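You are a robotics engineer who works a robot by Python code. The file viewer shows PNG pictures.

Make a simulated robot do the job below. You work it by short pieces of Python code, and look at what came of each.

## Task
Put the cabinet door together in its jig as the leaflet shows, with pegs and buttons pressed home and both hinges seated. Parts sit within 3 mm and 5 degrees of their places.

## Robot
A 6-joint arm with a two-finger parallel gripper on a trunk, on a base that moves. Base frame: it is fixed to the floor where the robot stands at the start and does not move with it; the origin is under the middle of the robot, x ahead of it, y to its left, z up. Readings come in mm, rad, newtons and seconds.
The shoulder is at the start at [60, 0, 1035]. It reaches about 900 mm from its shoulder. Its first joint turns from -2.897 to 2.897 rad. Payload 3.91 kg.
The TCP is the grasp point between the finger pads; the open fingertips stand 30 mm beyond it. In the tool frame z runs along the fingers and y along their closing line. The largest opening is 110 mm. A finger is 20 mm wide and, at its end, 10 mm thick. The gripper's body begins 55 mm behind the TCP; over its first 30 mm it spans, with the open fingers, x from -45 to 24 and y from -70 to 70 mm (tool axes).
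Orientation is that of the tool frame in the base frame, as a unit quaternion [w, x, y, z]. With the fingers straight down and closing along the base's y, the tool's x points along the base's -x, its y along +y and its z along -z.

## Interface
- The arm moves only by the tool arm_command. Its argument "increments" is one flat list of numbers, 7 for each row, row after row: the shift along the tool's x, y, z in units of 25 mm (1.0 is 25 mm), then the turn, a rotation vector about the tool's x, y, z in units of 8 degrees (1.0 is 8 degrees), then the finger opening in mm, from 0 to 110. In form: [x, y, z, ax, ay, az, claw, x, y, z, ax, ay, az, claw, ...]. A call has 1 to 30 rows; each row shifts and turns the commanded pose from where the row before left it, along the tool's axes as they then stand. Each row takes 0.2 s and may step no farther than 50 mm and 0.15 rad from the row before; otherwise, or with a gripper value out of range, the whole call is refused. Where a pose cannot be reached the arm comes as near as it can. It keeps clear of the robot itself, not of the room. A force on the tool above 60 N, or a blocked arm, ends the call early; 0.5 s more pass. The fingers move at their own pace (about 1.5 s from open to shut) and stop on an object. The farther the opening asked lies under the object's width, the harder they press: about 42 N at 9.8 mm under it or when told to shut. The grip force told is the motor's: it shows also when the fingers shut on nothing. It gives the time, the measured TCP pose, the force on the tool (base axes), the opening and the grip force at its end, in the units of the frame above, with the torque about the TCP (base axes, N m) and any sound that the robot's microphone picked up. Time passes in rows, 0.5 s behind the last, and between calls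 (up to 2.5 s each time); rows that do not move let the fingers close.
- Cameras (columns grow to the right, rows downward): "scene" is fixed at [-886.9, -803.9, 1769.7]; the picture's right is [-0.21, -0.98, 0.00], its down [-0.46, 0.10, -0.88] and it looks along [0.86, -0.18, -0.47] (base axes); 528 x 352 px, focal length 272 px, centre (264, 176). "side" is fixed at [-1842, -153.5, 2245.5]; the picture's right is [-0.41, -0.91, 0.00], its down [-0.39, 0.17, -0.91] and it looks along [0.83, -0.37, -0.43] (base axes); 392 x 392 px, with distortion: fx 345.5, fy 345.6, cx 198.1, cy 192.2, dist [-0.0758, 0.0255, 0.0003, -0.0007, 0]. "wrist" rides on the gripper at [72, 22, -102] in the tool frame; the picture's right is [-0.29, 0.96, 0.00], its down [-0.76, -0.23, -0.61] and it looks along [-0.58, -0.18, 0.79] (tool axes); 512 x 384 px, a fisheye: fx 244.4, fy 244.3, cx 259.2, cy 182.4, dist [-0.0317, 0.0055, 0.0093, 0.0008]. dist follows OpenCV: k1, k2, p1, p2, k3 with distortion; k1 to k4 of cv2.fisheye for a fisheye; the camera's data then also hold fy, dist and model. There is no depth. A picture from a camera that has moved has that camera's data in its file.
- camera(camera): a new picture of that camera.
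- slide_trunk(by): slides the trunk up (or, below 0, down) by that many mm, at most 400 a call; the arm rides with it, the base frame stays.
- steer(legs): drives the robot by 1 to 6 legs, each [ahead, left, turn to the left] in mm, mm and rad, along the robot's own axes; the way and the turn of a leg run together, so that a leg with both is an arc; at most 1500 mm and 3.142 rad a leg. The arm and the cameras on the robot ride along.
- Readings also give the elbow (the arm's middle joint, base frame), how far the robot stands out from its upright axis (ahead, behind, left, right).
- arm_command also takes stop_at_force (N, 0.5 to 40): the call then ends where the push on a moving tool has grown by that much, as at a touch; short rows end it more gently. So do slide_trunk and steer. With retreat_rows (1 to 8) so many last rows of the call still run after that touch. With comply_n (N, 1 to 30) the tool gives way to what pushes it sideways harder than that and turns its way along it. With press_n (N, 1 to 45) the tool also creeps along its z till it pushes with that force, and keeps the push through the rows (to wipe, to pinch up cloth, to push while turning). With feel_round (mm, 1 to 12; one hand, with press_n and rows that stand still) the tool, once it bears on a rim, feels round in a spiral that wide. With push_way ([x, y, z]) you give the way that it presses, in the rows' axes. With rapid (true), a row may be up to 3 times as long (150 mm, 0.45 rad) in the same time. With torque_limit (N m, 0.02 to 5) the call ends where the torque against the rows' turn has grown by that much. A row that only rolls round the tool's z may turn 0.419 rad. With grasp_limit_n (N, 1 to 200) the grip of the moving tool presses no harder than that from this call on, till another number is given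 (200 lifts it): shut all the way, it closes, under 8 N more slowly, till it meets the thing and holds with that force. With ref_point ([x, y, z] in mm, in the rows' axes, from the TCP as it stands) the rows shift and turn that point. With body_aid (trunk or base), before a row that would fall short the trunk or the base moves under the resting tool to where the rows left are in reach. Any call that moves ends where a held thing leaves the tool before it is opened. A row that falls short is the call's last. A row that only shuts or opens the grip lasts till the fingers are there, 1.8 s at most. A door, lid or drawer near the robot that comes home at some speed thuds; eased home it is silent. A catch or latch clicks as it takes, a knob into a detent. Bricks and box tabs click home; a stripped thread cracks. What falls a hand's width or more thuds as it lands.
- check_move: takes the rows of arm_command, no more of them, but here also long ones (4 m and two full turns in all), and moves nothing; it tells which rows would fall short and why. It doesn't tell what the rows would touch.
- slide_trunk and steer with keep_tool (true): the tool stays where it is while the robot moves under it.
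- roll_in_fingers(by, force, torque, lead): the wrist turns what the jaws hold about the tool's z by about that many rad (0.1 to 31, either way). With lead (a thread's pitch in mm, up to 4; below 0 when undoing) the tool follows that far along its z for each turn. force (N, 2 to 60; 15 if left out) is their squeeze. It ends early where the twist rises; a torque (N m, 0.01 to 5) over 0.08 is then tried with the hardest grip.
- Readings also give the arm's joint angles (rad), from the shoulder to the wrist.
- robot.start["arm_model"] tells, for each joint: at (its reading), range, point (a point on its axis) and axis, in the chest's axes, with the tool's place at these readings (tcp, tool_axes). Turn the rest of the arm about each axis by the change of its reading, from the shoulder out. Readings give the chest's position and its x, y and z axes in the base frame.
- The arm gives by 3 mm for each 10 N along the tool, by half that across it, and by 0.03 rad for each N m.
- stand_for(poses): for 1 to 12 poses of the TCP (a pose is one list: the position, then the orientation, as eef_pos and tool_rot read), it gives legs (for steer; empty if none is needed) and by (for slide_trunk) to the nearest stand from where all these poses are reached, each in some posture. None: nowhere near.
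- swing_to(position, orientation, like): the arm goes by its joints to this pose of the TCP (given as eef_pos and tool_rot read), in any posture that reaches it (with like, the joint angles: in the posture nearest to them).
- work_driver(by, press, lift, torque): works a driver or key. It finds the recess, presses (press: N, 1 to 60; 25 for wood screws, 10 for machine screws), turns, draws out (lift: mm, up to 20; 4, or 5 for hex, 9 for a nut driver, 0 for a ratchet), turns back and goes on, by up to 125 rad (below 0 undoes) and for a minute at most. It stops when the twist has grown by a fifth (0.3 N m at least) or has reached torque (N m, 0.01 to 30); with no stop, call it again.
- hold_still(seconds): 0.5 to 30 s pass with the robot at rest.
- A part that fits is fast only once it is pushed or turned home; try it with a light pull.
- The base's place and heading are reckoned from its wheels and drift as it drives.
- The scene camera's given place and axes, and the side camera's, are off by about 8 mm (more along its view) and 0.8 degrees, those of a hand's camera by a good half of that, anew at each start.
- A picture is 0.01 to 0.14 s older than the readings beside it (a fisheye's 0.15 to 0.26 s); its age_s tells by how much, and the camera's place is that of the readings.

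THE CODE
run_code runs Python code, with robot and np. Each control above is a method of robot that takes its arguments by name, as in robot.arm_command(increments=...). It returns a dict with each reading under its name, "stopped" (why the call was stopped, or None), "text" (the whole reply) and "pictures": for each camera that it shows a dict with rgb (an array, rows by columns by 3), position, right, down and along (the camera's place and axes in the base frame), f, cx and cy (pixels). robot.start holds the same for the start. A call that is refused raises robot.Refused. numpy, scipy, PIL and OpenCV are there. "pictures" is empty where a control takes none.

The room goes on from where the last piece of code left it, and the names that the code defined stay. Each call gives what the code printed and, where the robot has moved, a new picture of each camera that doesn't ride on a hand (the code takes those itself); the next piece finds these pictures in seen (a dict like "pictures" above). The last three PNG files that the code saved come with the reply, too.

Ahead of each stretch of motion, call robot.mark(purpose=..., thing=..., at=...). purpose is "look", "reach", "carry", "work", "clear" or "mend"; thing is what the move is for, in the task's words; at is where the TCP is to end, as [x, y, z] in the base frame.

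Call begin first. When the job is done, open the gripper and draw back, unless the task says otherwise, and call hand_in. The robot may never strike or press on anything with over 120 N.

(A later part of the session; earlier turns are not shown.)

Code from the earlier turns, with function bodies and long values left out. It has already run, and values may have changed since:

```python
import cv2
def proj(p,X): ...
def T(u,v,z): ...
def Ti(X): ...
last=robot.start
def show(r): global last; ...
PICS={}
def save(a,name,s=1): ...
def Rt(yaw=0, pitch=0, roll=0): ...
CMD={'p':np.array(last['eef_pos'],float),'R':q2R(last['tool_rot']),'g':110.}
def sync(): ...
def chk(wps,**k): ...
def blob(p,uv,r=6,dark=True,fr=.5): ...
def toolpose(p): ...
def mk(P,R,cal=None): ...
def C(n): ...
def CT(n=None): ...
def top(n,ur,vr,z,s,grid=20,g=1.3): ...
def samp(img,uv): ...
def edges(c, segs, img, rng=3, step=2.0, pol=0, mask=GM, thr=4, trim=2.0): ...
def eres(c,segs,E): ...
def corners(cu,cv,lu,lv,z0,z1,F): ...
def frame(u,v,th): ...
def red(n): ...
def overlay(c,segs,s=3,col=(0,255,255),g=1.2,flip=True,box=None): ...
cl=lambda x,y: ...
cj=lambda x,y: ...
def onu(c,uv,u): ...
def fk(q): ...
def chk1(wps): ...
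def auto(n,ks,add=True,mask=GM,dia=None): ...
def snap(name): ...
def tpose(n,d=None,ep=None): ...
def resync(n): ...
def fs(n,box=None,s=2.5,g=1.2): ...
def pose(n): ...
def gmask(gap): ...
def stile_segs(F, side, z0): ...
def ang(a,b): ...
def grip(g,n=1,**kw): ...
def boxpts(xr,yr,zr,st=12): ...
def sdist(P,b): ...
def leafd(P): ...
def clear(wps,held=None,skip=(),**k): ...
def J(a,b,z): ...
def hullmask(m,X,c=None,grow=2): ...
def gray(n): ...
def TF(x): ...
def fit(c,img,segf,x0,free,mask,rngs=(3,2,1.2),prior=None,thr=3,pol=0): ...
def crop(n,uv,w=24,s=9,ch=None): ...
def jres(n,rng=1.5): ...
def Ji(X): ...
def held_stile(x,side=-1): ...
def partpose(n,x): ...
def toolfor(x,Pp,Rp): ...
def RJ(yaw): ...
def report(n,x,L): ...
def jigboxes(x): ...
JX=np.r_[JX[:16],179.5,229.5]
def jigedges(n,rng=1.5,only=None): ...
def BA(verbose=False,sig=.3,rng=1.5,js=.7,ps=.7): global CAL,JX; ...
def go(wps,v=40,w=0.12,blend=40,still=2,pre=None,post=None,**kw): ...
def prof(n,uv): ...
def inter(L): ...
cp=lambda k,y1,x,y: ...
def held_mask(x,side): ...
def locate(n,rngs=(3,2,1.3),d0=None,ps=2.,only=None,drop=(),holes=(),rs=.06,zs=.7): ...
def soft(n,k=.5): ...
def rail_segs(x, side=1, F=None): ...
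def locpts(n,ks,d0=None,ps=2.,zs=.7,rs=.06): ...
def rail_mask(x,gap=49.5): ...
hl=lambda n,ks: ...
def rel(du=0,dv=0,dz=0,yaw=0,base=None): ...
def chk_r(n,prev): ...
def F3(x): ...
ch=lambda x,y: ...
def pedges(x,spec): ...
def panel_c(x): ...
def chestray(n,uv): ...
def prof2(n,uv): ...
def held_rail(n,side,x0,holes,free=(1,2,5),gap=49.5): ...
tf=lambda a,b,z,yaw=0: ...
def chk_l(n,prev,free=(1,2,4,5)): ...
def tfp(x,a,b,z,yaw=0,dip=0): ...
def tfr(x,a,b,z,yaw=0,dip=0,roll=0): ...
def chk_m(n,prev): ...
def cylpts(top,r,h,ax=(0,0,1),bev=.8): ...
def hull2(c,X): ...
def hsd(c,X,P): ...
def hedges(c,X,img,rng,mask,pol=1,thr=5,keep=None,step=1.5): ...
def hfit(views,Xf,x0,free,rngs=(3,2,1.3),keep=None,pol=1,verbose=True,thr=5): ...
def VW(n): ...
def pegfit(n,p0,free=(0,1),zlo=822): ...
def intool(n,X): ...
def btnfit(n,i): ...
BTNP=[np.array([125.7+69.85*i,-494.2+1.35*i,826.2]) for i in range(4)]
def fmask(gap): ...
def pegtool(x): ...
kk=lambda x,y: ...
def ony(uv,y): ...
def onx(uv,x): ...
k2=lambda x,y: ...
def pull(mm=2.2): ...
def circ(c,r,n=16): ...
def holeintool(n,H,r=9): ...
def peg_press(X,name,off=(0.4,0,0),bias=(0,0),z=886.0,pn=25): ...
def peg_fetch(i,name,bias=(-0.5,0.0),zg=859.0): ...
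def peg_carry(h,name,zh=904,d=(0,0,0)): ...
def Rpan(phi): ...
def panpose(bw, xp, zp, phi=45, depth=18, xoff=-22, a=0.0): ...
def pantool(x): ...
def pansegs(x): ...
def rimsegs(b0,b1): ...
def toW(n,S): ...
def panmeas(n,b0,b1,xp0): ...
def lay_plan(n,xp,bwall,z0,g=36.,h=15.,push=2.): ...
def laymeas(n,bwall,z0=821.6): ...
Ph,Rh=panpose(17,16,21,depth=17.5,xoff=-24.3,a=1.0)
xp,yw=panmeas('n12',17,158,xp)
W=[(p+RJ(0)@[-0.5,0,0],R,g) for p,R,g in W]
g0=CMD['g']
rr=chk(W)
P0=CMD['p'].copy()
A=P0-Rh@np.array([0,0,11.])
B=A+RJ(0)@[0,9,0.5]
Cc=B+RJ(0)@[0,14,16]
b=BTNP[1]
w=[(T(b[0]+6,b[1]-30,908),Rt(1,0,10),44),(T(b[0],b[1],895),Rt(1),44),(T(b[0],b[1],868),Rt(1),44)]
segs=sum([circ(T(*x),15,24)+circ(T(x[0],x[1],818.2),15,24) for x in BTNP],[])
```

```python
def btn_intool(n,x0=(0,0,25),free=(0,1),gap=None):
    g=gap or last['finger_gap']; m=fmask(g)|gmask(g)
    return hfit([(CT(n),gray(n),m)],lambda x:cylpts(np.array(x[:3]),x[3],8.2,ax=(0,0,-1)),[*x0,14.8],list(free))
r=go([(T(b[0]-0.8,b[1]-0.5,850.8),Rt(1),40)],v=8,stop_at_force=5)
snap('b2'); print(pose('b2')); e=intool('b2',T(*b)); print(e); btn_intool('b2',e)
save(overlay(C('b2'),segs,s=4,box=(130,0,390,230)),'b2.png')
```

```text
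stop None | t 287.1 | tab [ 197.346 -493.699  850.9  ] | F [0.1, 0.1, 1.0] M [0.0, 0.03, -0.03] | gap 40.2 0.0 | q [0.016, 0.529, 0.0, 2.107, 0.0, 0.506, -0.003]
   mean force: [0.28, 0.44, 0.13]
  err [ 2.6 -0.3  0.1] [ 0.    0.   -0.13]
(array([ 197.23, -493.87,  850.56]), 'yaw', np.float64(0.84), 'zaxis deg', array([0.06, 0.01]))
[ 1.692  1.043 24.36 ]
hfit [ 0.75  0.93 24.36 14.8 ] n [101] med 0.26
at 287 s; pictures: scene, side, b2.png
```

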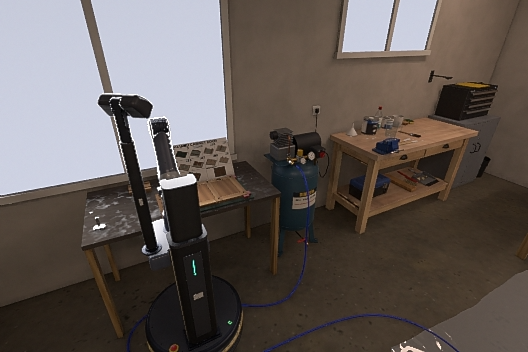

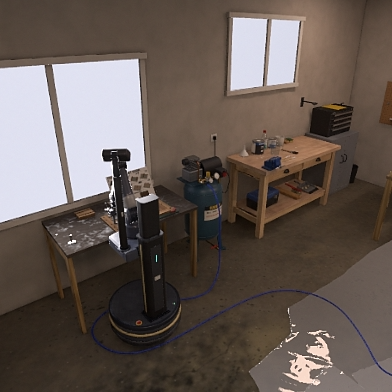

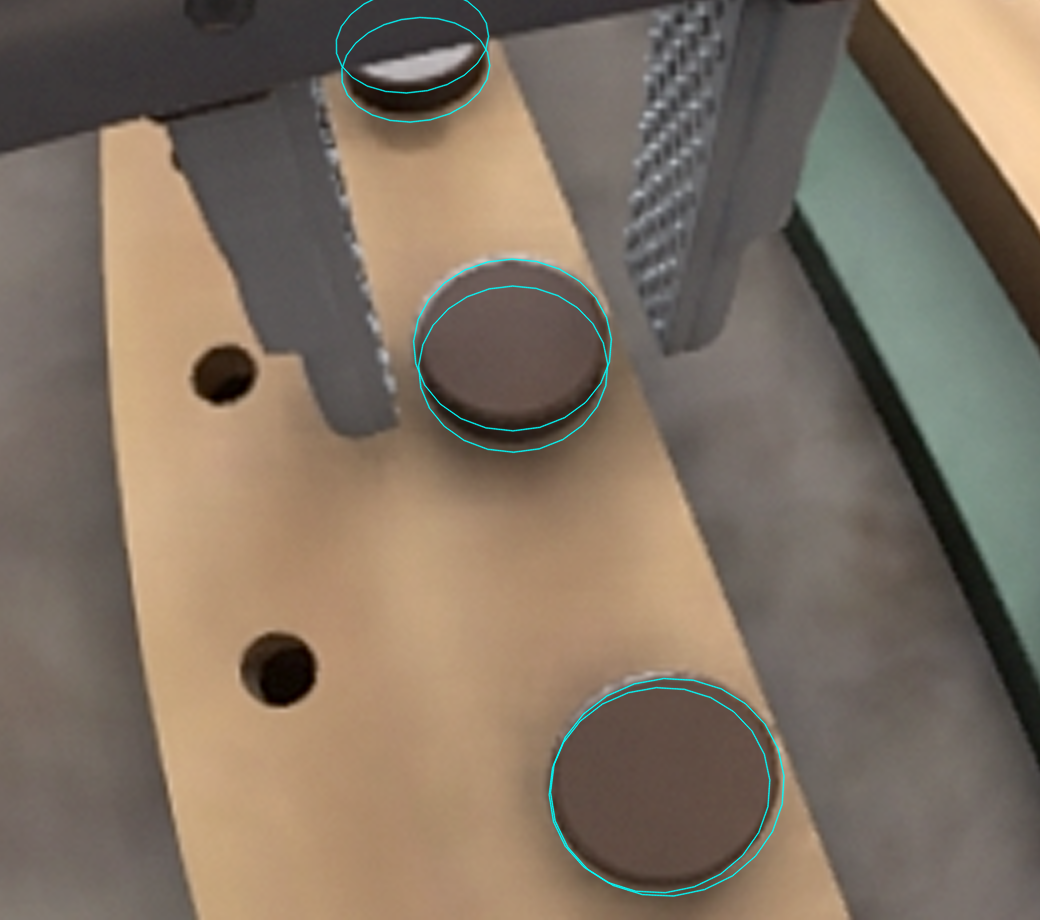

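```python
def btn_carry(h,name,zh=921,d=(0,0,0)):
    d=np.array(d,float)
    show(robot.arm_command(increments=list(d/25)+[0,0,0,0]+[0,0,0,0,0,0,0])); CMD['p']=CMD['p']+CMD['R']@d; CMD['g']=0.
    if not 25<last['finger_gap']<31 or last['grasp_force']<25: print('grip not as expected'); return
    robot.mark(purpose='carry',thing='button',at=J(h[0],h[1],865).round(1).tolist())
    p0=Ti(last['eef_pos'])
    wps=[(T(p0[0],p0[1],908),Rt(1),0),(J(h[0],h[1],zh),Rt(1),0)]
    r=go(wps,blend=25,still=3)
    snap(name); print(pose(name))
    H=J(h[0],h[1],JX[3]+20); print('model hole in tool',intool(name,H))
    x=btn_intool(name,(0.5,0,24.4))
    X=holeintool(name,H,5)
    P,R=tpose(name)
    s=circ(H,3)+circ(P+R@x[:3],15,24)+circ(P+R@(x[:3]+[0,0,8.2]),15,24)
    save(overlay(C(name),s,s=5,box=(170,50,350,210)),name+'.png')
    return x,X
xb,X=btn_carry((0,-165.9),'b3',d=(0,0.5,0))
```

```text
stop None | t 287.9 | tab [ 196.321 -494.046  851.8  ] | F [-0.3, -0.1, -0.7] M [0.05, 0.01, 0.01] | gap 28.0 41.8 | q [0.014, 0.527, 0.0, 2.105, 0.0, 0.511, 0.0]
stop None | t 292.2 | tab [ 251.063 -950.052  921.5  ] | F [0.7, -0.1, 0.2] M [0.02, 0.03, 0.01] | gap 28.0 42.1 | q [0.937, 0.913, 0.0, 1.04, 0.0, 1.187, -0.925]
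   mean force: [0.36, -0.35, -0.05]
  err [ 0.9 -1.   0.5] [ 0.    0.   -0.13]
(array([ 250.88, -950.23,  921.72]), 'yaw', np.float64(0.73), 'zaxis deg', array([-0.  , -0.02]))
model hole in tool [ 0.712  1.207 89.065]
hfit [ 1.13 -0.16 24.4  14.8 ] n [49] med 0.18
hole [   0.5  -165.78  832.65] rad px 3.4 in tool [ 0.21  1.33 89.06]
at 292 s; pictures: scene, side, b3.png
```

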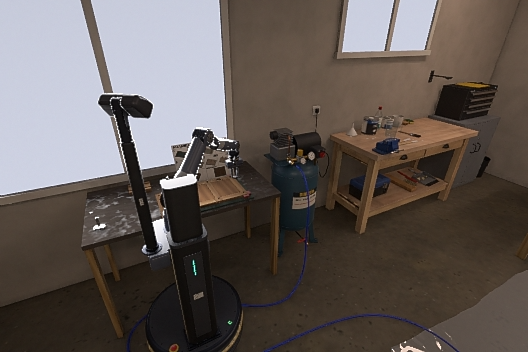

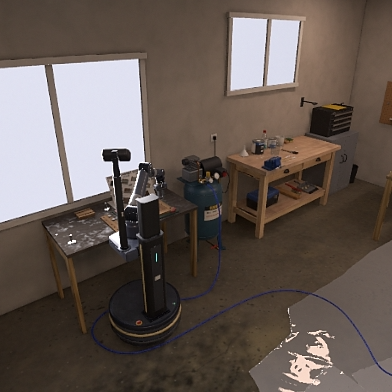

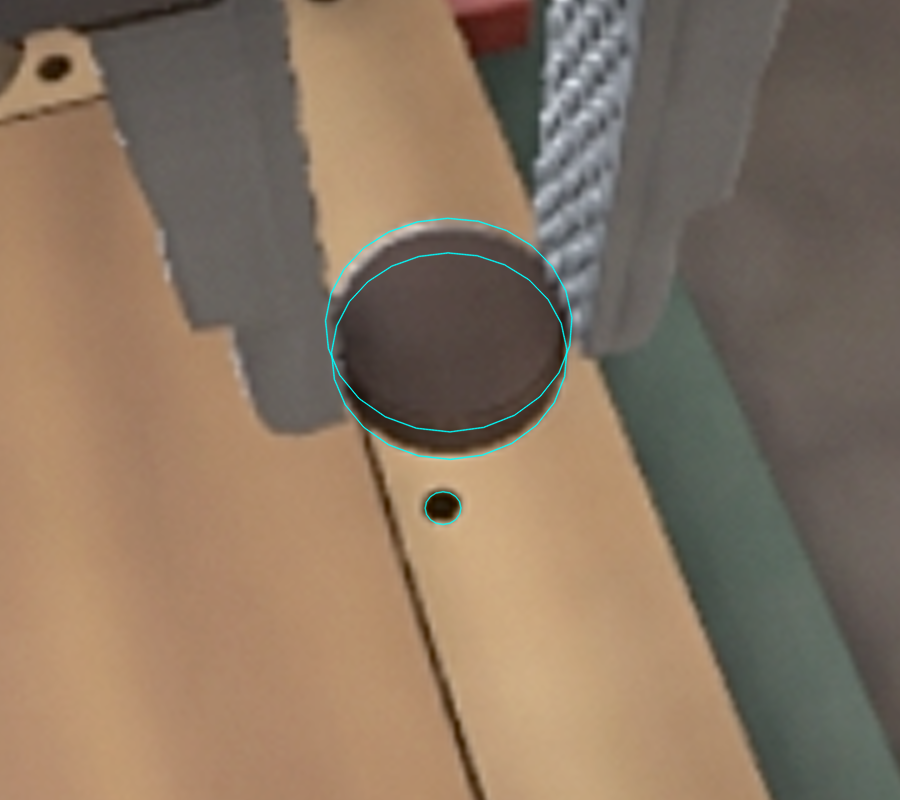

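```python
def btn_press(X,name,off,bias=(0,0),z=885.5,pn=25):
    tgt=np.array(X)-Rt(1)@np.array([off[0],off[1],0.]); t=Ti(tgt)
    r=go([(T(t[0]+bias[0],t[1]+bias[1],z),Rt(1),0)],v=15)
    e=Ti(r['eef_pos'])[:2]-t[:2]; print('lateral err',e.round(2))
    if r['stopped'] or np.hypot(*e)>2.2: return None
    robot.mark(purpose='work',thing='button',at=T(t[0],t[1],865).round(1).tolist())
    r=robot.arm_command(increments=[0,0,0,0,0,0,0]*5,press_n=pn,feel_round=3); show(r)
    print([l for l in r['text'].split('\n') if any(k in l for k in('heard','went','mean'))]); sync()
    snap(name); save(fs(name,box=(170,50,350,210),s=5),name+'.png')
    return r
r=btn_press(X,'b4',(0.7,-0.15),bias=(-0.5,0.3))
if r and 'snap' in r['text']: pull(2.5)
```

```text
stop None | t 293.7 | tab [ 249.871 -950.25   886.6  ] | F [-0.3, 0.0, 0.0] M [0.06, -0.01, 0.03] | gap 28.0 42.1 | q [0.937, 0.963, 0.0, 1.065, 0.0, 1.114, -0.925]
   mean force: [-0.09, 0.14, 0.22]
  err [-1.  -1.8  1.1] [ 0.    0.   -0.13]
lateral err [-1.47 -1.47]
stop stopped in row 5: it sank and bears again, or is held from two sides; the commanded pose is now the measured one | t 297.0 | tab [ 251.341 -949.402  865.7  ] | F [-0.2, 1.9, 1.5] M [0.09, 0.08, 0.03] | gap 27.6 42.2 | q [0.935, 0.997, 0.0, 1.066, -0.005, 1.08, -0.922]
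['mean force: [-1.56, 0.5, 6.79]', 'the tool went since the first touch: [-0.3, -0.8, -9.3]', 'heard: snap']
stop None | t 297.9 | tab [ 251.412 -949.524  865.9  ] | F [-1.8, 1.2, -3.2] M [0.05, 0.05, 0.05] | gap 27.6 42.0 | q [0.935, 0.997, 0.0, 1.066, -0.005, 1.082, -0.922]
  pull mean force [-1.85, 1.34, -2.58]
at 298 s; pictures: scene, side, b4.png
```

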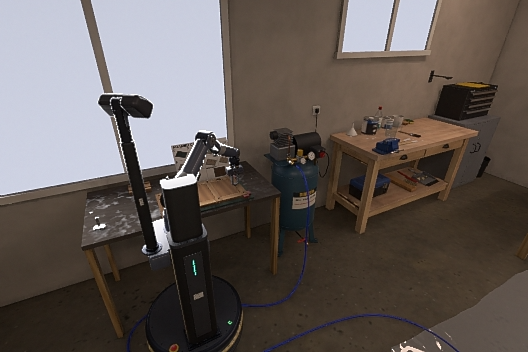

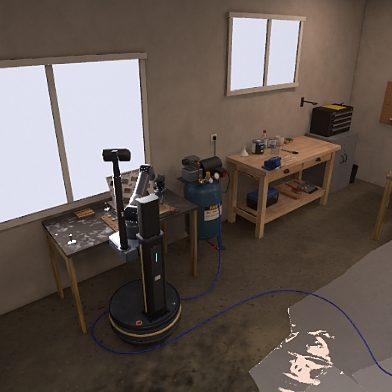

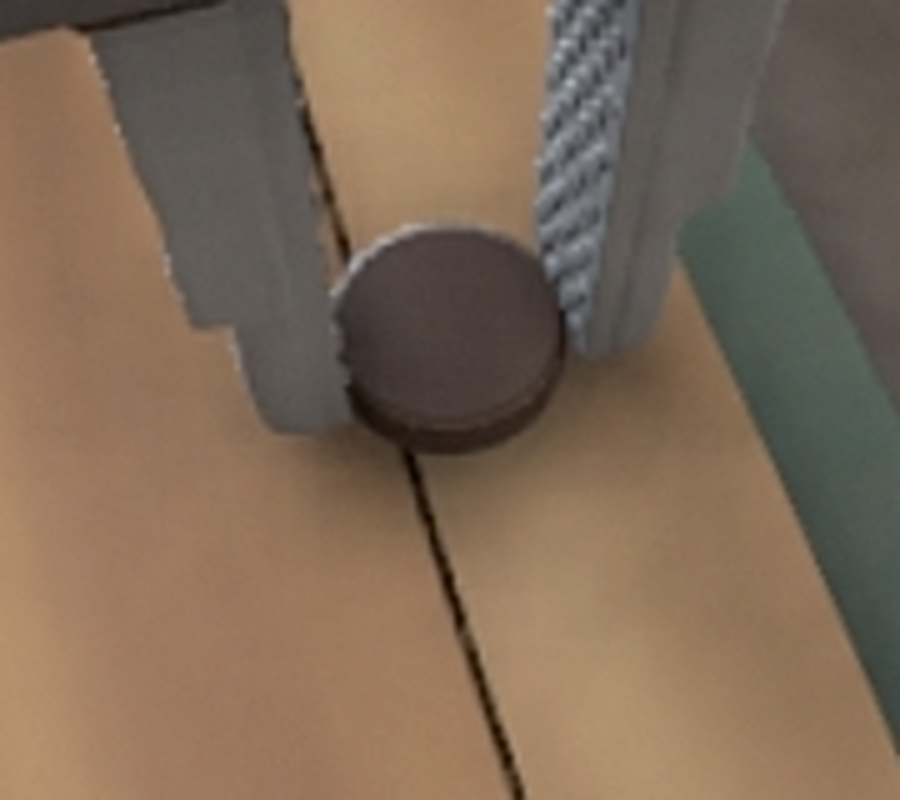

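```python
def btn_fetch(i,name,bias=(-0.5,0.0),zg=851.5):
    b=BTNP[i]; p0=Ti(CMD['p'])
    wps=[(T(p0[0],p0[1],895),Rt(1),42),(T(b[0]+bias[0],b[1]+bias[1],890),Rt(1),42),(T(b[0]+bias[0],b[1]+bias[1],866),Rt(1),42)]
    g0=CMD['g'];CMD['g']=42; clear(wps,blend=15,skip=('jig','tray')); rr=chk(wps,blend=15); CMD['g']=g0
    if 'every row' not in rr['text']: return
    robot.mark(purpose='clear',thing='button',at=wps[0][0].round(1).tolist())
    grip(42,1)
    robot.mark(purpose='reach',thing='button',at=T(b[0],b[1],zg).round(1).tolist())
    r=go(wps,blend=15,still=0)
    if r['stopped']: return
    e=Ti(r['eef_pos'])-Ti(CMD['p'])
    r=go([(T(b[0]+bias[0],b[1]+bias[1],zg),Rt(1),41)],v=8,stop_at_force=6)
    snap(name); print(pose(name)); e=intool(name,T(*b)); print('model in tool',e); x=btn_intool(name,e)
    save(overlay(C(name),circ(T(*b),15,24)+circ(T(b[0],b[1],818.2),15,24),s=4,box=(160,50,360,220)),name+'.png')
    return x
xb=btn_fetch(0,'b5')
```

```text
{}
15 every row is in reach
stop None | t 298.6 | tab [ 252.931 -950.035  868.6  ] | F [1.2, -0.2, -0.8] M [0.01, -0.01, -0.03] | gap 41.7 0.1 | q [0.935, 0.995, 0.0, 1.061, -0.005, 1.089, -0.92]
stop None | t 302.2 | tab [ 126.664 -492.049  864.4  ] | F [0.2, 0.7, 0.9] M [0.01, 0.03, -0.02] | gap 41.7 0.0 | q [0.0, 0.377, 0.0, 2.314, -0.007, 0.45, 0.019]
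  err [ 1.5  2.2 -1.6] [-0.21 -0.15 -0.13]
stop None | t 304.2 | tab [ 124.665 -494.102  848.8  ] | F [-0.1, 1.0, 0.8] M [0.01, 0.0, 0.0] | gap 41.7 0.1 | q [0.009, 0.436, 0.0, 2.327, -0.007, 0.379, 0.009]
   mean force: [0.0, 0.0, 0.03]
  err [-0.5  0.1 -2.7] [-0.2  -0.26 -0.13]
(array([ 124.31, -494.54,  848.71]), 'yaw', np.float64(0.73), 'zaxis deg', array([ 0.08, -0.22]))
model in tool [-1.363  0.409 22.51 ]
hfit [-0.21 -0.68 22.51 14.8 ] n [93] med 0.22
at 304 s; pictures: scene, side, b5.png
```

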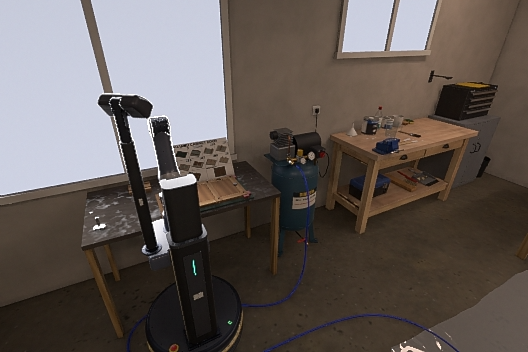

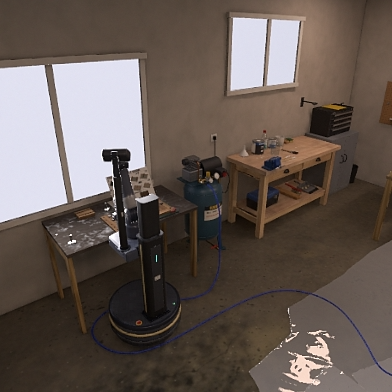

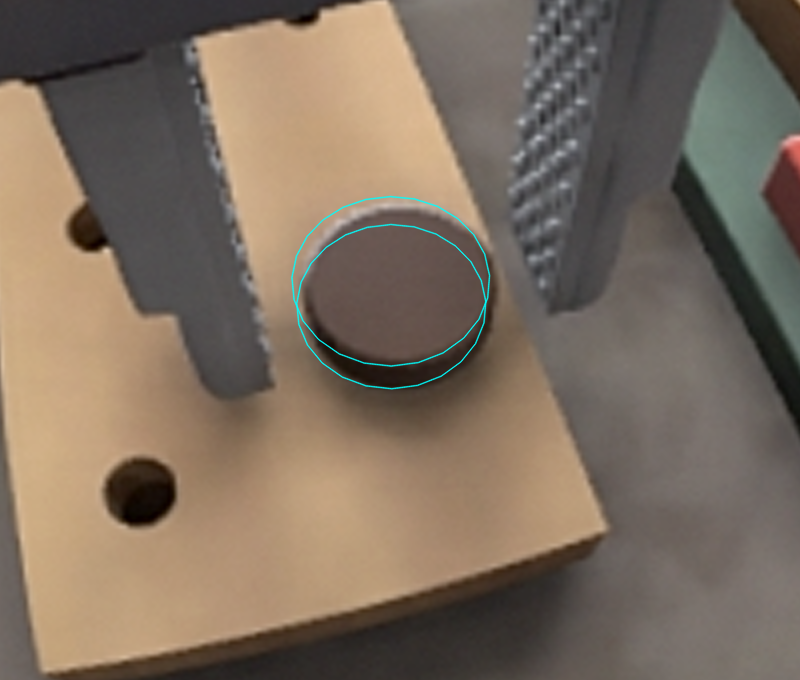

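```python
xb,X=btn_carry((-41,9),'b6',d=(0,-0.4,-1.7))
```

```text
stop None | t 304.9 | tab [ 125.45  -495.037  851.5  ] | F [-1.5, 1.6, 0.1] M [0.05, 0.01, -0.03] | gap 28.3 42.1 | q [0.017, 0.426, 0.0, 2.325, -0.005, 0.391, -0.007]
stop None | t 307.7 | tab [ 206.432 -775.452  921.3  ] | F [0.2, 0.2, -0.3] M [0.05, -0.01, 0.03] | gap 28.1 42.1 | q [0.764, 0.56, 0.0, 1.686, -0.003, 0.894, -0.756]
   mean force: [0.15, 0.01, 0.06]
  err [ 0.5 -0.5  0.3] [-0.11 -0.02  0.1 ]
(array([ 205.87, -775.84,  920.81]), 'yaw', np.float64(1.02), 'zaxis deg', array([-0.04, -0.14]))
model hole in tool [-0.1    1.087 88.154]
hfit [-0.61  0.1  24.4  14.8 ] n [49] med 0.24
hole [-40.4    8.19 832.65] rad px 3.4 in tool [-0.7   0.28 88.16]
at 308 s; pictures: scene, side, b6.png
```

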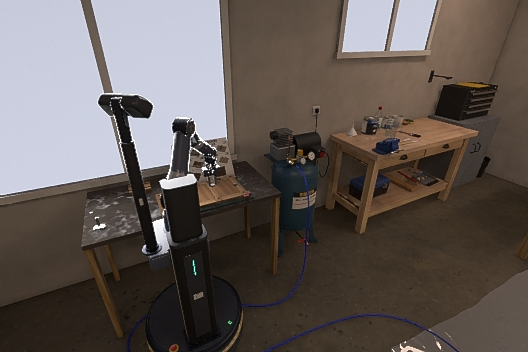

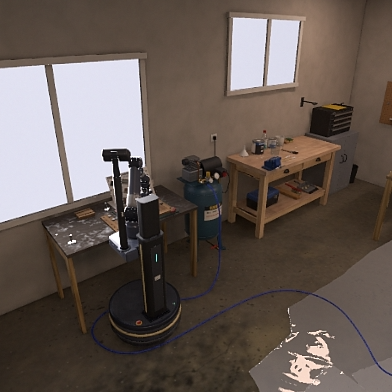

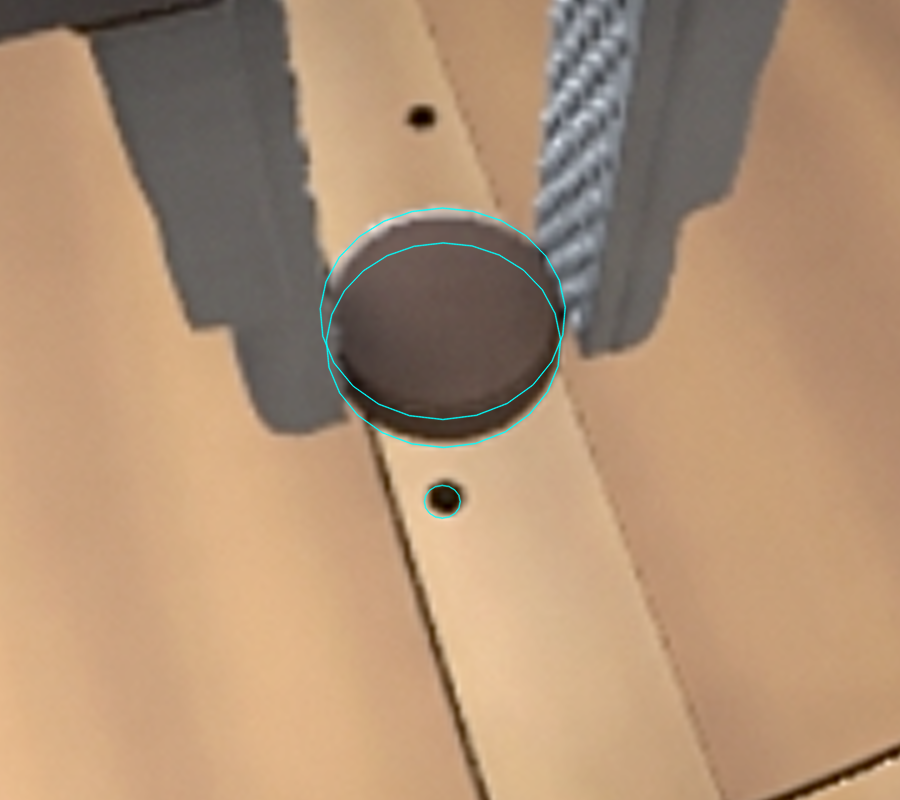

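```python
r=btn_press(X,'b7',(-1.0,0.0),bias=(0,0),z=883)
if r and 'snap' in r['text']: pull(2.5)
```

```text
stop None | t 309.2 | tab [ 205.587 -776.674  882.7  ] | F [0.0, -0.9, -0.2] M [0.02, 0.05, -0.02] | gap 28.1 42.2 | q [0.768, 0.641, 0.0, 1.707, -0.003, 0.792, -0.759]
   mean force: [-0.12, 0.02, 0.19]
  err [ 0.1 -0.9 -0.3] [-0.11 -0.02  0.1 ]
lateral err [ 0.08 -0.89]
stop stopped in row 5: it sank and bears again, or is held from two sides; the commanded pose is now the measured one | t 319.5 | tab [ 206.491 -774.846  864.9  ] | F [-1.1, 1.6, 2.2] M [0.0, -0.02, 0.01] | gap 28.1 42.3 | q [0.763, 0.682, 0.0, 1.709, -0.002, 0.757, -0.752]
['mean force: [-0.6, -0.25, 7.82]', 'the tool went since the first touch: [0.9, 2.7, -10.2]', 'heard: snap']
stop None | t 320.3 | tab [ 206.567 -776.109  865.6  ] | F [-1.2, 0.5, -3.1] M [0.09, 0.02, -0.02] | gap 27.9 42.3 | q [0.763, 0.681, 0.0, 1.707, 0.0, 0.761, -0.754]
  pull mean force [-1.18, 0.41, -3.45]
at 320 s; pictures: scene, side, b7.png
```

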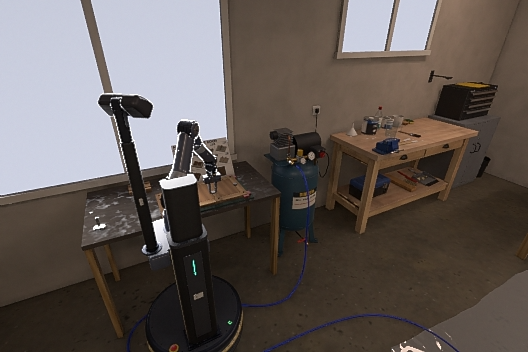

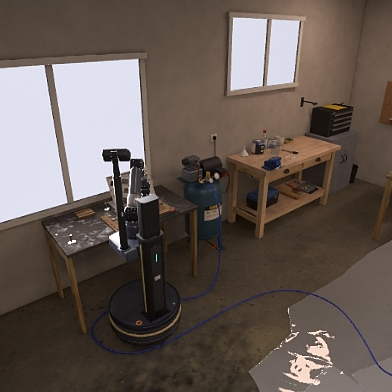

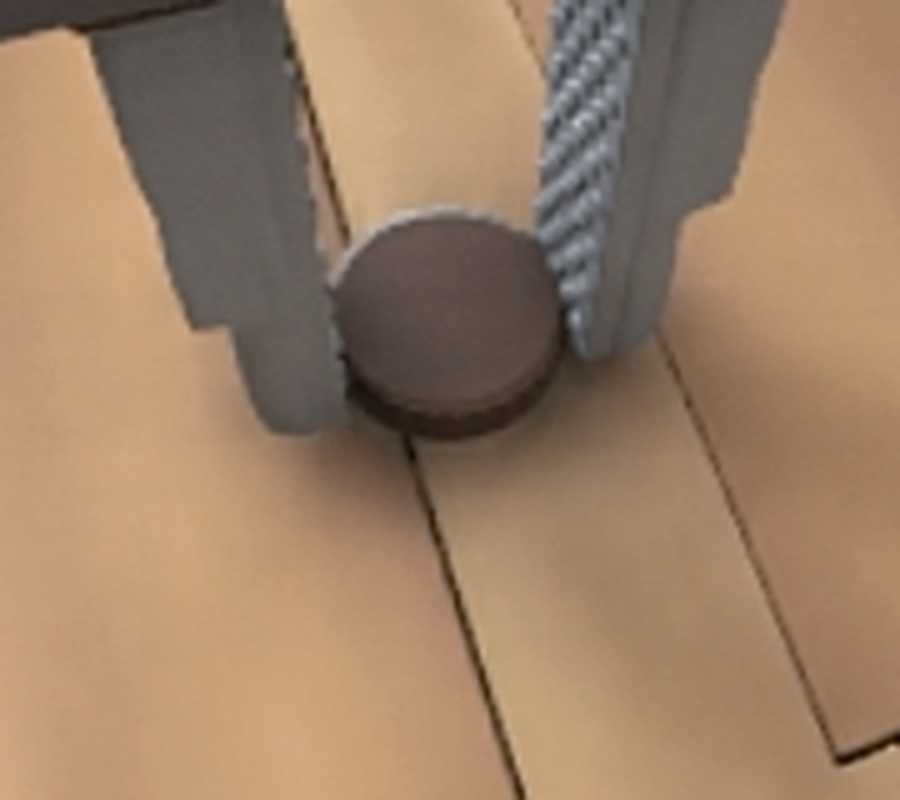

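```python
xb=btn_fetch(2,'b8',bias=(-0.7,0),zg=852)
```

```text
{}
11 every row is in reach
stop None | t 321.7 | tab [ 206.291 -775.207  867.   ] | F [-0.3, 0.4, 0.0] M [0.0, -0.01, -0.01] | gap 42.0 0.1 | q [0.761, 0.679, 0.0, 1.707, 0.0, 0.763, -0.752]
stop None | t 324.9 | tab [ 265.218 -490.766  864.9  ] | F [-0.6, -1.0, 0.4] M [0.01, 0.01, -0.02] | gap 42.0 0.0 | q [0.009, 0.597, 0.0, 1.88, 0.002, 0.665, -0.003]
  err [ 0.5  0.7 -1.1] [ 0.11  0.02 -0.02]
stop None | t 326.3 | tab [ 265.223 -491.906  850.5  ] | F [0.1, -0.5, -0.1] M [0.01, 0.03, -0.03] | gap 42.0 0.1 | q [0.012, 0.634, 0.0, 1.883, 0.002, 0.623, -0.007]
   mean force: [0.05, 0.19, -0.03]
  err [ 0.5 -0.4 -1.5] [ 0.11  0.02 -0.02]
(array([ 265.36, -491.75,  850.31]), 'yaw', np.float64(1.01), 'zaxis deg', array([0.06, 0.05]))
model in tool [-0.022  0.233 24.112]
hfit [-0.32  0.55 24.11 14.8 ] n [100] med 0.28
at 326 s; pictures: scene, side, b8.png
```

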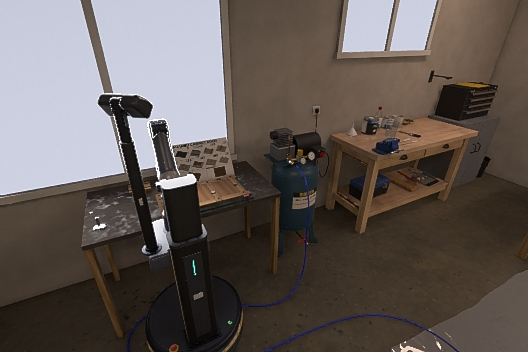

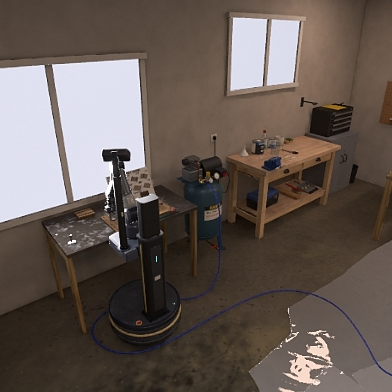

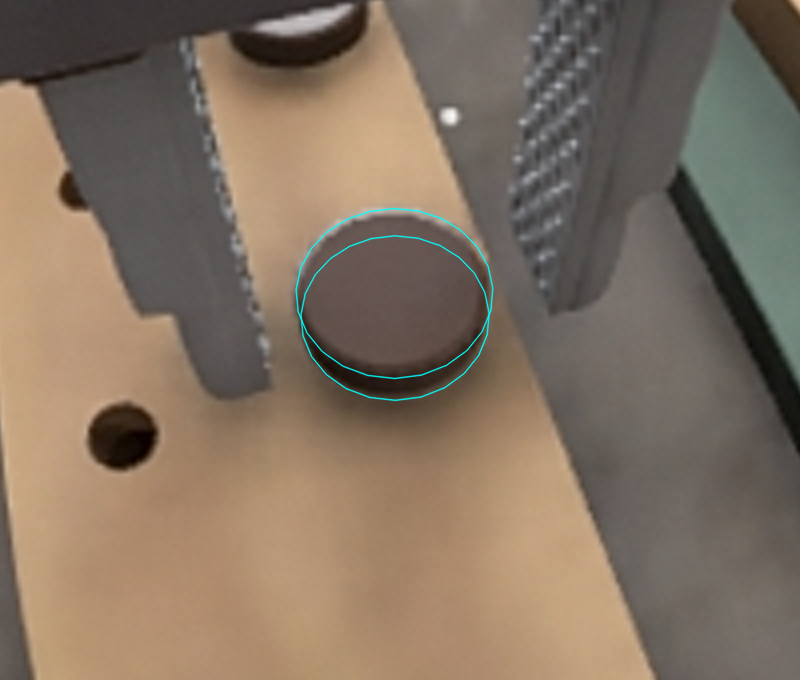

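```python
xb,X=btn_carry((39.5,-9.5),'b9',d=(0,0,0))
```

```text
stop None | t 327.3 | tab [ 264.978 -492.047  851.1  ] | F [1.0, 0.4, 1.7] M [0.01, 0.0, -0.01] | gap 27.8 41.9 | q [0.012, 0.632, 0.0, 1.883, 0.002, 0.625, -0.005]
stop None | t 330.6 | tab [ 286.532 -792.566  920.   ] | F [-0.6, 0.4, -0.2] M [0.03, 0.01, 0.01] | gap 27.8 41.4 | q [0.679, 0.714, 0.0, 1.414, 0.002, 1.014, -0.67]
   mean force: [-0.18, 0.02, 0.1]
  err [-0.2 -0.6 -1. ] [ 0.11  0.02 -0.02]
(array([ 287.1 , -792.87,  920.62]), 'yaw', np.float64(1.02), 'zaxis deg', array([0.02, 0.08]))
model hole in tool [ 0.397  0.792 87.966]
hfit [-0.55 -0.39 24.4  14.8 ] n [48] med 0.2
hole [ 39.77  -9.74 832.65] rad px 3.5 in tool [ 0.13  0.55 87.97]
at 331 s; pictures: scene, side, b9.png
```

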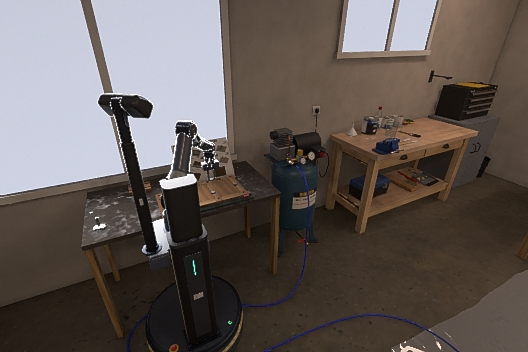

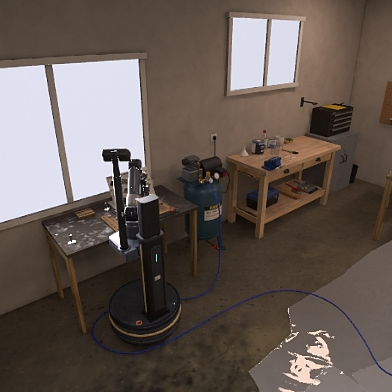

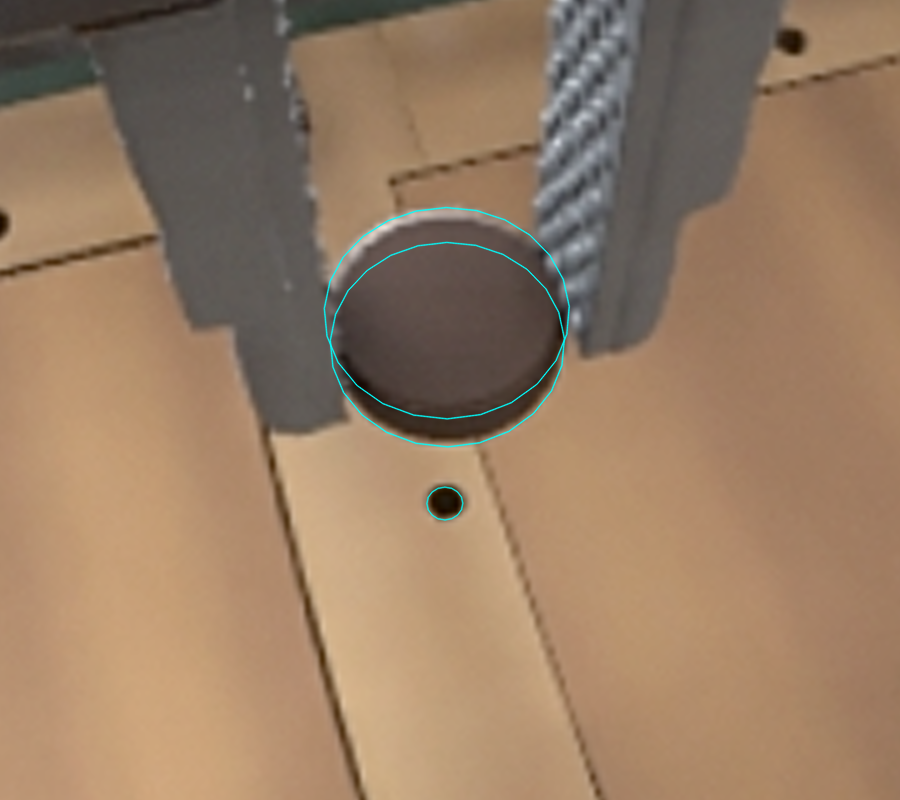

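```python
r=btn_press(X,'b10',(-0.4,-0.2),bias=(0,0.5),z=881)
if r and 'snap' in r['text']: pull(2.5)
```

```text
stop None | t 332.1 | tab [ 287.21  -791.195  880.1  ] | F [1.0, -0.4, -0.1] M [-0.02, -0.01, 0.01] | gap 27.8 42.3 | q [0.677, 0.784, 0.0, 1.438, 0.002, 0.92, -0.668]
   mean force: [-0.09, 0.23, -0.03]
  err [ 0.6  0.3 -0.9] [ 0.11  0.02 -0.02]
lateral err [0.61 0.81]
stop stopped in row 5: it sank and bears again, or is held from two sides; the commanded pose is now the measured one | t 335.0 | tab [ 286.765 -791.697  865.8  ] | F [-2.5, -0.5, 2.4] M [0.01, 0.05, 0.01] | gap 27.7 41.5 | q [0.677, 0.812, 0.0, 1.443, 0.0, 0.89, -0.668]
['mean force: [-1.7, -0.14, 5.1]', 'the tool went since the first touch: [-0.5, -0.2, -0.8]', 'heard: snap']
stop None | t 335.9 | tab [ 285.934 -792.095  868.2  ] | F [1.1, 0.3, -3.3] M [0.01, -0.01, 0.0] | gap 27.7 42.1 | q [0.677, 0.806, 0.0, 1.447, 0.0, 0.89, -0.668]
  pull mean force [0.32, 0.3, -3.28]
at 336 s; pictures: scene, side, b10.png
```

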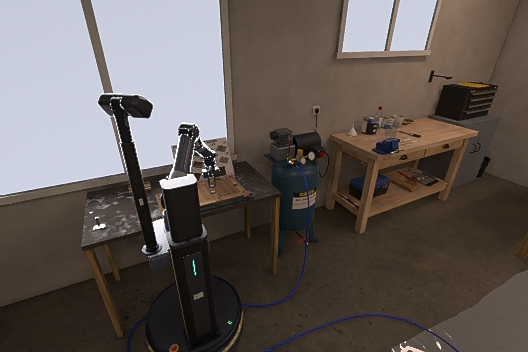

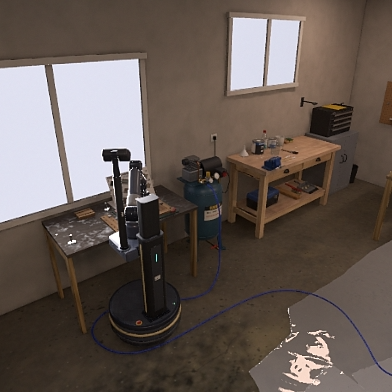

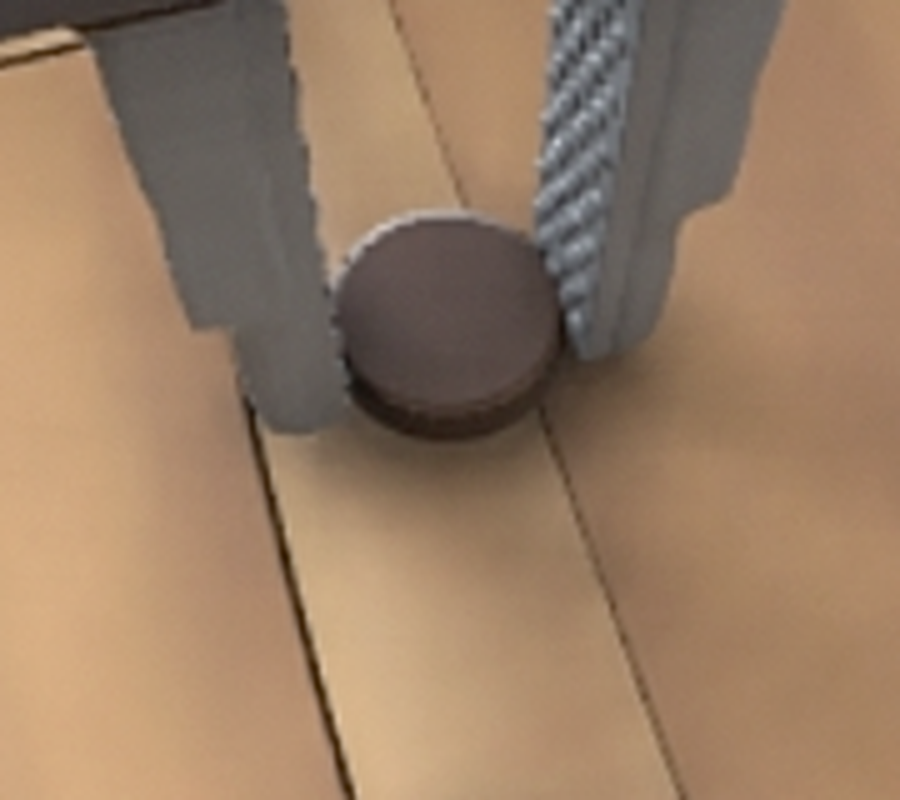

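```python
snap('b11'); print(pose('b10'),pose('b11'))
btn_intool('b10',(-0.5,-0.3,24.4),free=(0,1)); btn_intool('b11',(-0.5,-0.3,24.4),free=(0,1))
a0=cv2.cvtColor(PICS['b10']['rgb'],cv2.COLOR_RGB2GRAY); a1=cv2.cvtColor(PICS['b11']['rgb'],cv2.COLOR_RGB2GRAY)
for nm,X3 in dict(btn2=J(-40.4,8.5,840),dowL=J(119,63.5,832.6),dowR=J(119,-63.5,832.6),peg=J(125,0,840),cornerL=J(108,17,832.6),btn1=J(0,-165.9,840),pegL=J(125,175,838),block=J(130,207,828)).items():
    u0=proj(C('b10'),X3)[0]; u1=proj(C('b11'),X3)[0]
    p1,st,er=cv2.calcOpticalFlowPyrLK(a0,a1,np.float32([u0]),None,winSize=(17,17),maxLevel=1)
    print(nm,u0.round(1),'pred',(u1-u0).round(2),'meas',(p1[0]-u0).round(2))
save(np.hstack([fs('b10',box=(190,70,330,190),s=5),fs('b11',box=(190,70,330,190),s=5)]),'cmp.png')
save(fs('b11',s=2.5),'b11.png')
```

```text
(array([ 286.9 , -791.34,  865.41]), 'yaw', np.float64(0.99), 'zaxis deg', array([-0.21,  0.04])) (array([ 285.93, -792.33,  867.99]), 'yaw', np.float64(0.99), 'zaxis deg', array([-0.19,  0.04]))
hfit [-0.47 -0.49 24.4  14.8 ] n [45] med 0.24
hfit [-0.48 -0.45 24.4  14.8 ] n [47] med 0.23
btn2 [248.7   8.4] pred [2.59 1.39] meas [ 0. -0.]
dowL [369.6 202.4] pred [ 0.04 -1.52] meas [-9.91  2.3 ]
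dowR [226.2 233.9] pred [ 1.67 -1.73] meas [-0.03 -0.11]
peg [299.6 230.9] pred [ 0.96 -1.86] meas [-0.5   0.07]
cornerL [315.6 206.2] pred [ 0.76 -1.64] meas [ 0.01 -0.03]
btn1 [ 63.6 162.3] pred [ 2.82 -1.17] meas [-0.8  -3.34]
pegL [468.7 181.8] pred [-0.99 -1.09] meas [-0.79 -0.72]
block [482.2 172.7] pred [-1.03 -0.91] meas [-0.81 -1.34]
at 336 s; pictures: cmp.png, b11.png
```

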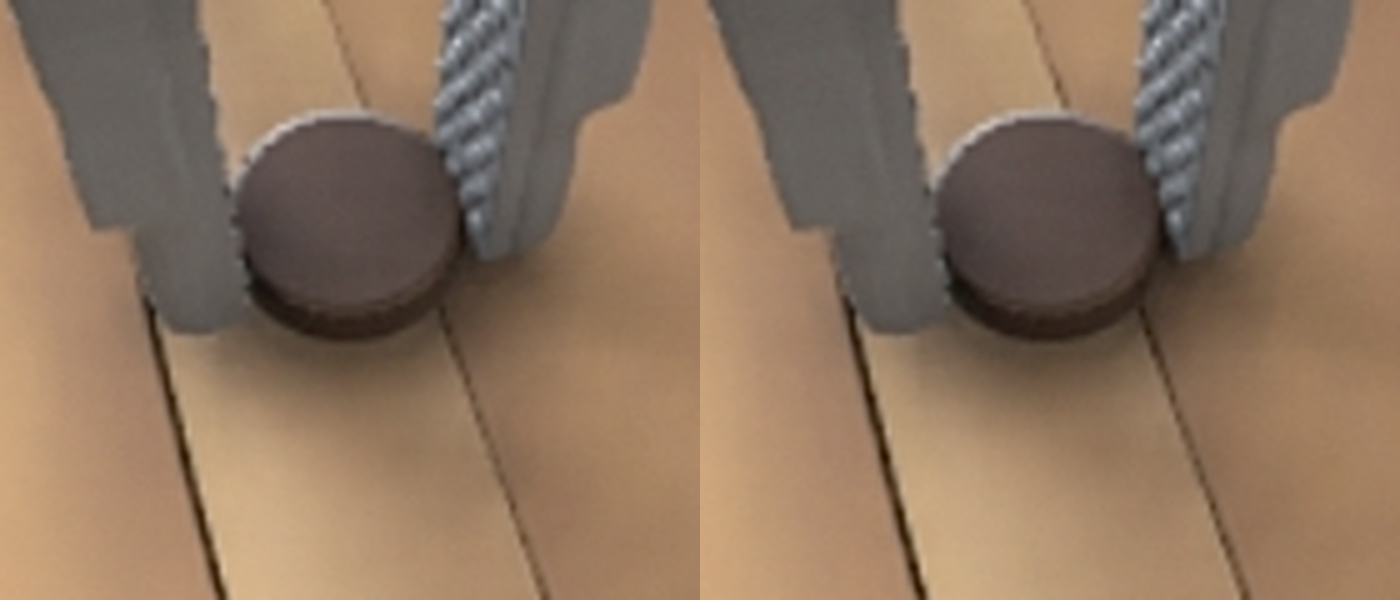

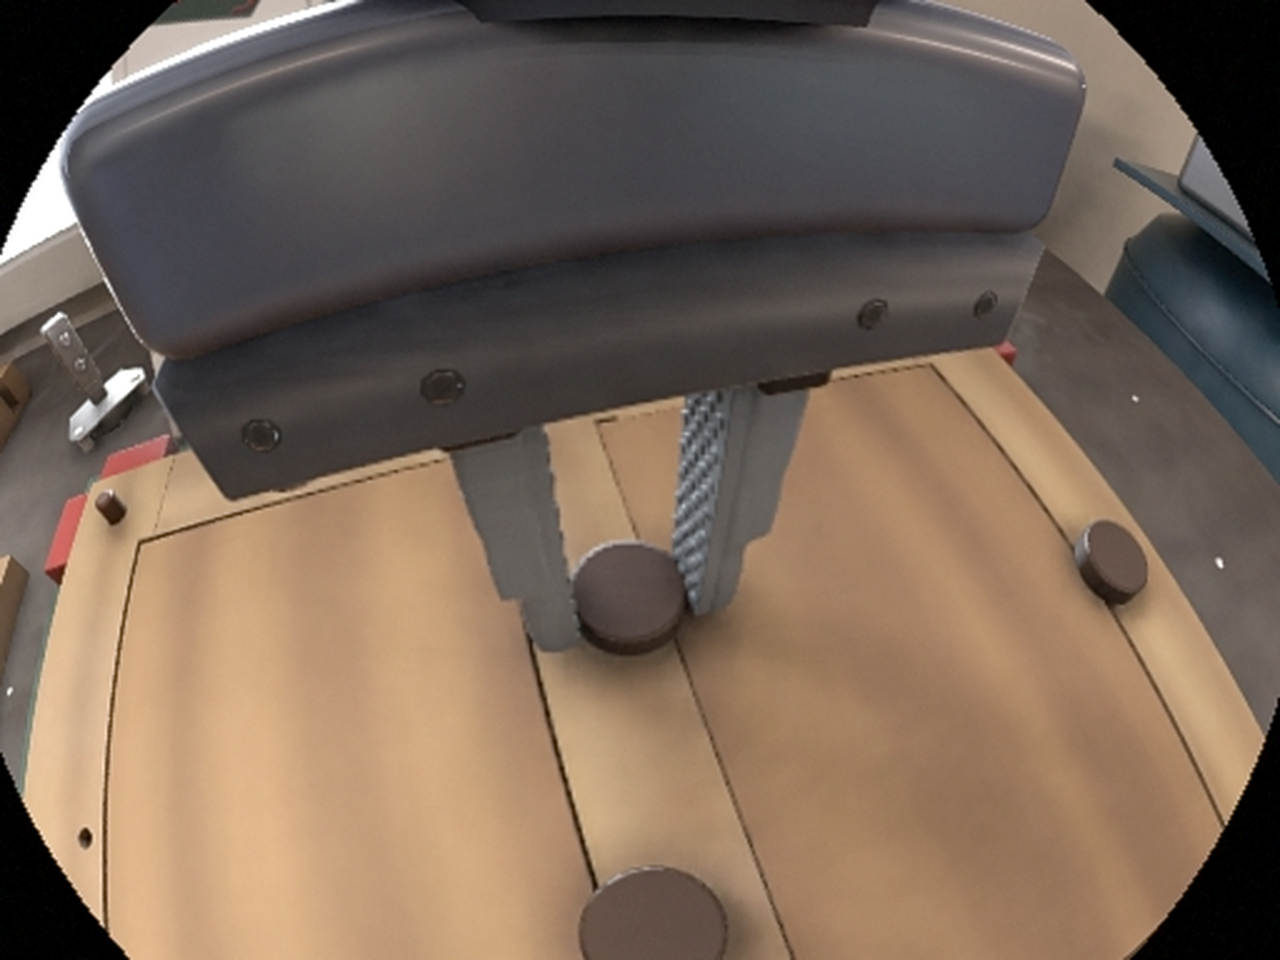

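```python
robot.mark(purpose='work',thing='button',at=(CMD['p']+CMD['R']@[0,0,3.8]).round(1).tolist())
r=show(robot.arm_command(increments=[0,0,4.2/25,0,0,0,0]+[0,0,0,0,0,0,0]*2)); CMD['p']=CMD['p']+CMD['R']@[0,0,4.2]; print(r.get('mean force'))
snap('b12'); print(pose('b12'))
```

```text
stop None | t 336.6 | tab [ 286.958 -791.748  865.9  ] | F [-0.3, 2.2, 4.8] M [0.01, 0.0, -0.01] | gap 27.7 42.0 | q [0.679, 0.812, 0.0, 1.445, 0.002, 0.887, -0.672]
[0.0, 2.27, 4.44]
(array([ 286.77, -791.93,  866.19]), 'yaw', np.float64(1.02), 'zaxis deg', array([0.06, 0.12]))
at 337 s; pictures: scene, side
```

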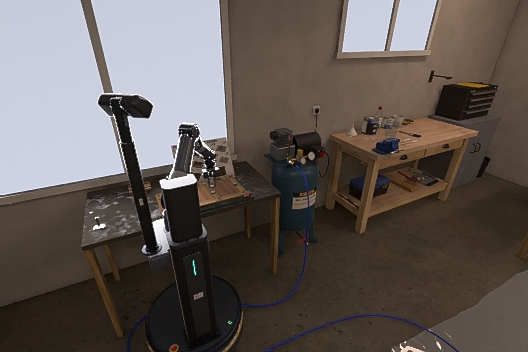

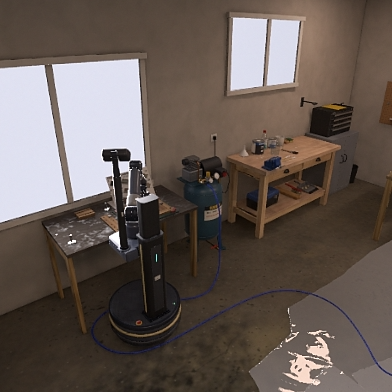

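```python
xb=btn_fetch(3,'b13',bias=(-0.7,0),zg=852)
```

```text
{}
11 every row is in reach
stop None | t 338.1 | tab [ 287.415 -791.974  865.7  ] | F [0.9, -1.0, -0.3] M [0.01, 0.01, -0.04] | gap 41.7 0.2 | q [0.677, 0.813, 0.0, 1.442, 0.0, 0.89, -0.668]
stop None | t 341.3 | tab [ 334.973 -491.236  864.5  ] | F [-0.5, -0.1, 0.2] M [-0.01, -0.01, -0.03] | gap 41.7 0.0 | q [0.012, 0.716, 0.0, 1.641, -0.003, 0.78, -0.002]
  err [ 0.4 -1.1 -1.5] [-0.2  -0.26 -0.02]
stop None | t 342.7 | tab [ 333.491 -491.356  851.8  ] | F [-0.3, 0.0, -0.5] M [0.03, 0.01, 0.01] | gap 41.7 0.2 | q [0.009, 0.744, 0.0, 1.648, -0.003, 0.745, 0.002]
   mean force: [-0.06, 0.27, -0.12]
  err [-1.1 -1.2 -0.2] [-0.21 -0.15 -0.02]
(array([ 334.05, -490.81,  851.39]), 'yaw', np.float64(0.99), 'zaxis deg', array([ 0.18, -0.2 ]))
model in tool [-1.129  0.732 25.188]
hfit [-0.84  0.35 25.19 14.8 ] n [99] med 0.26
at 343 s; pictures: scene, side, b13.png
```

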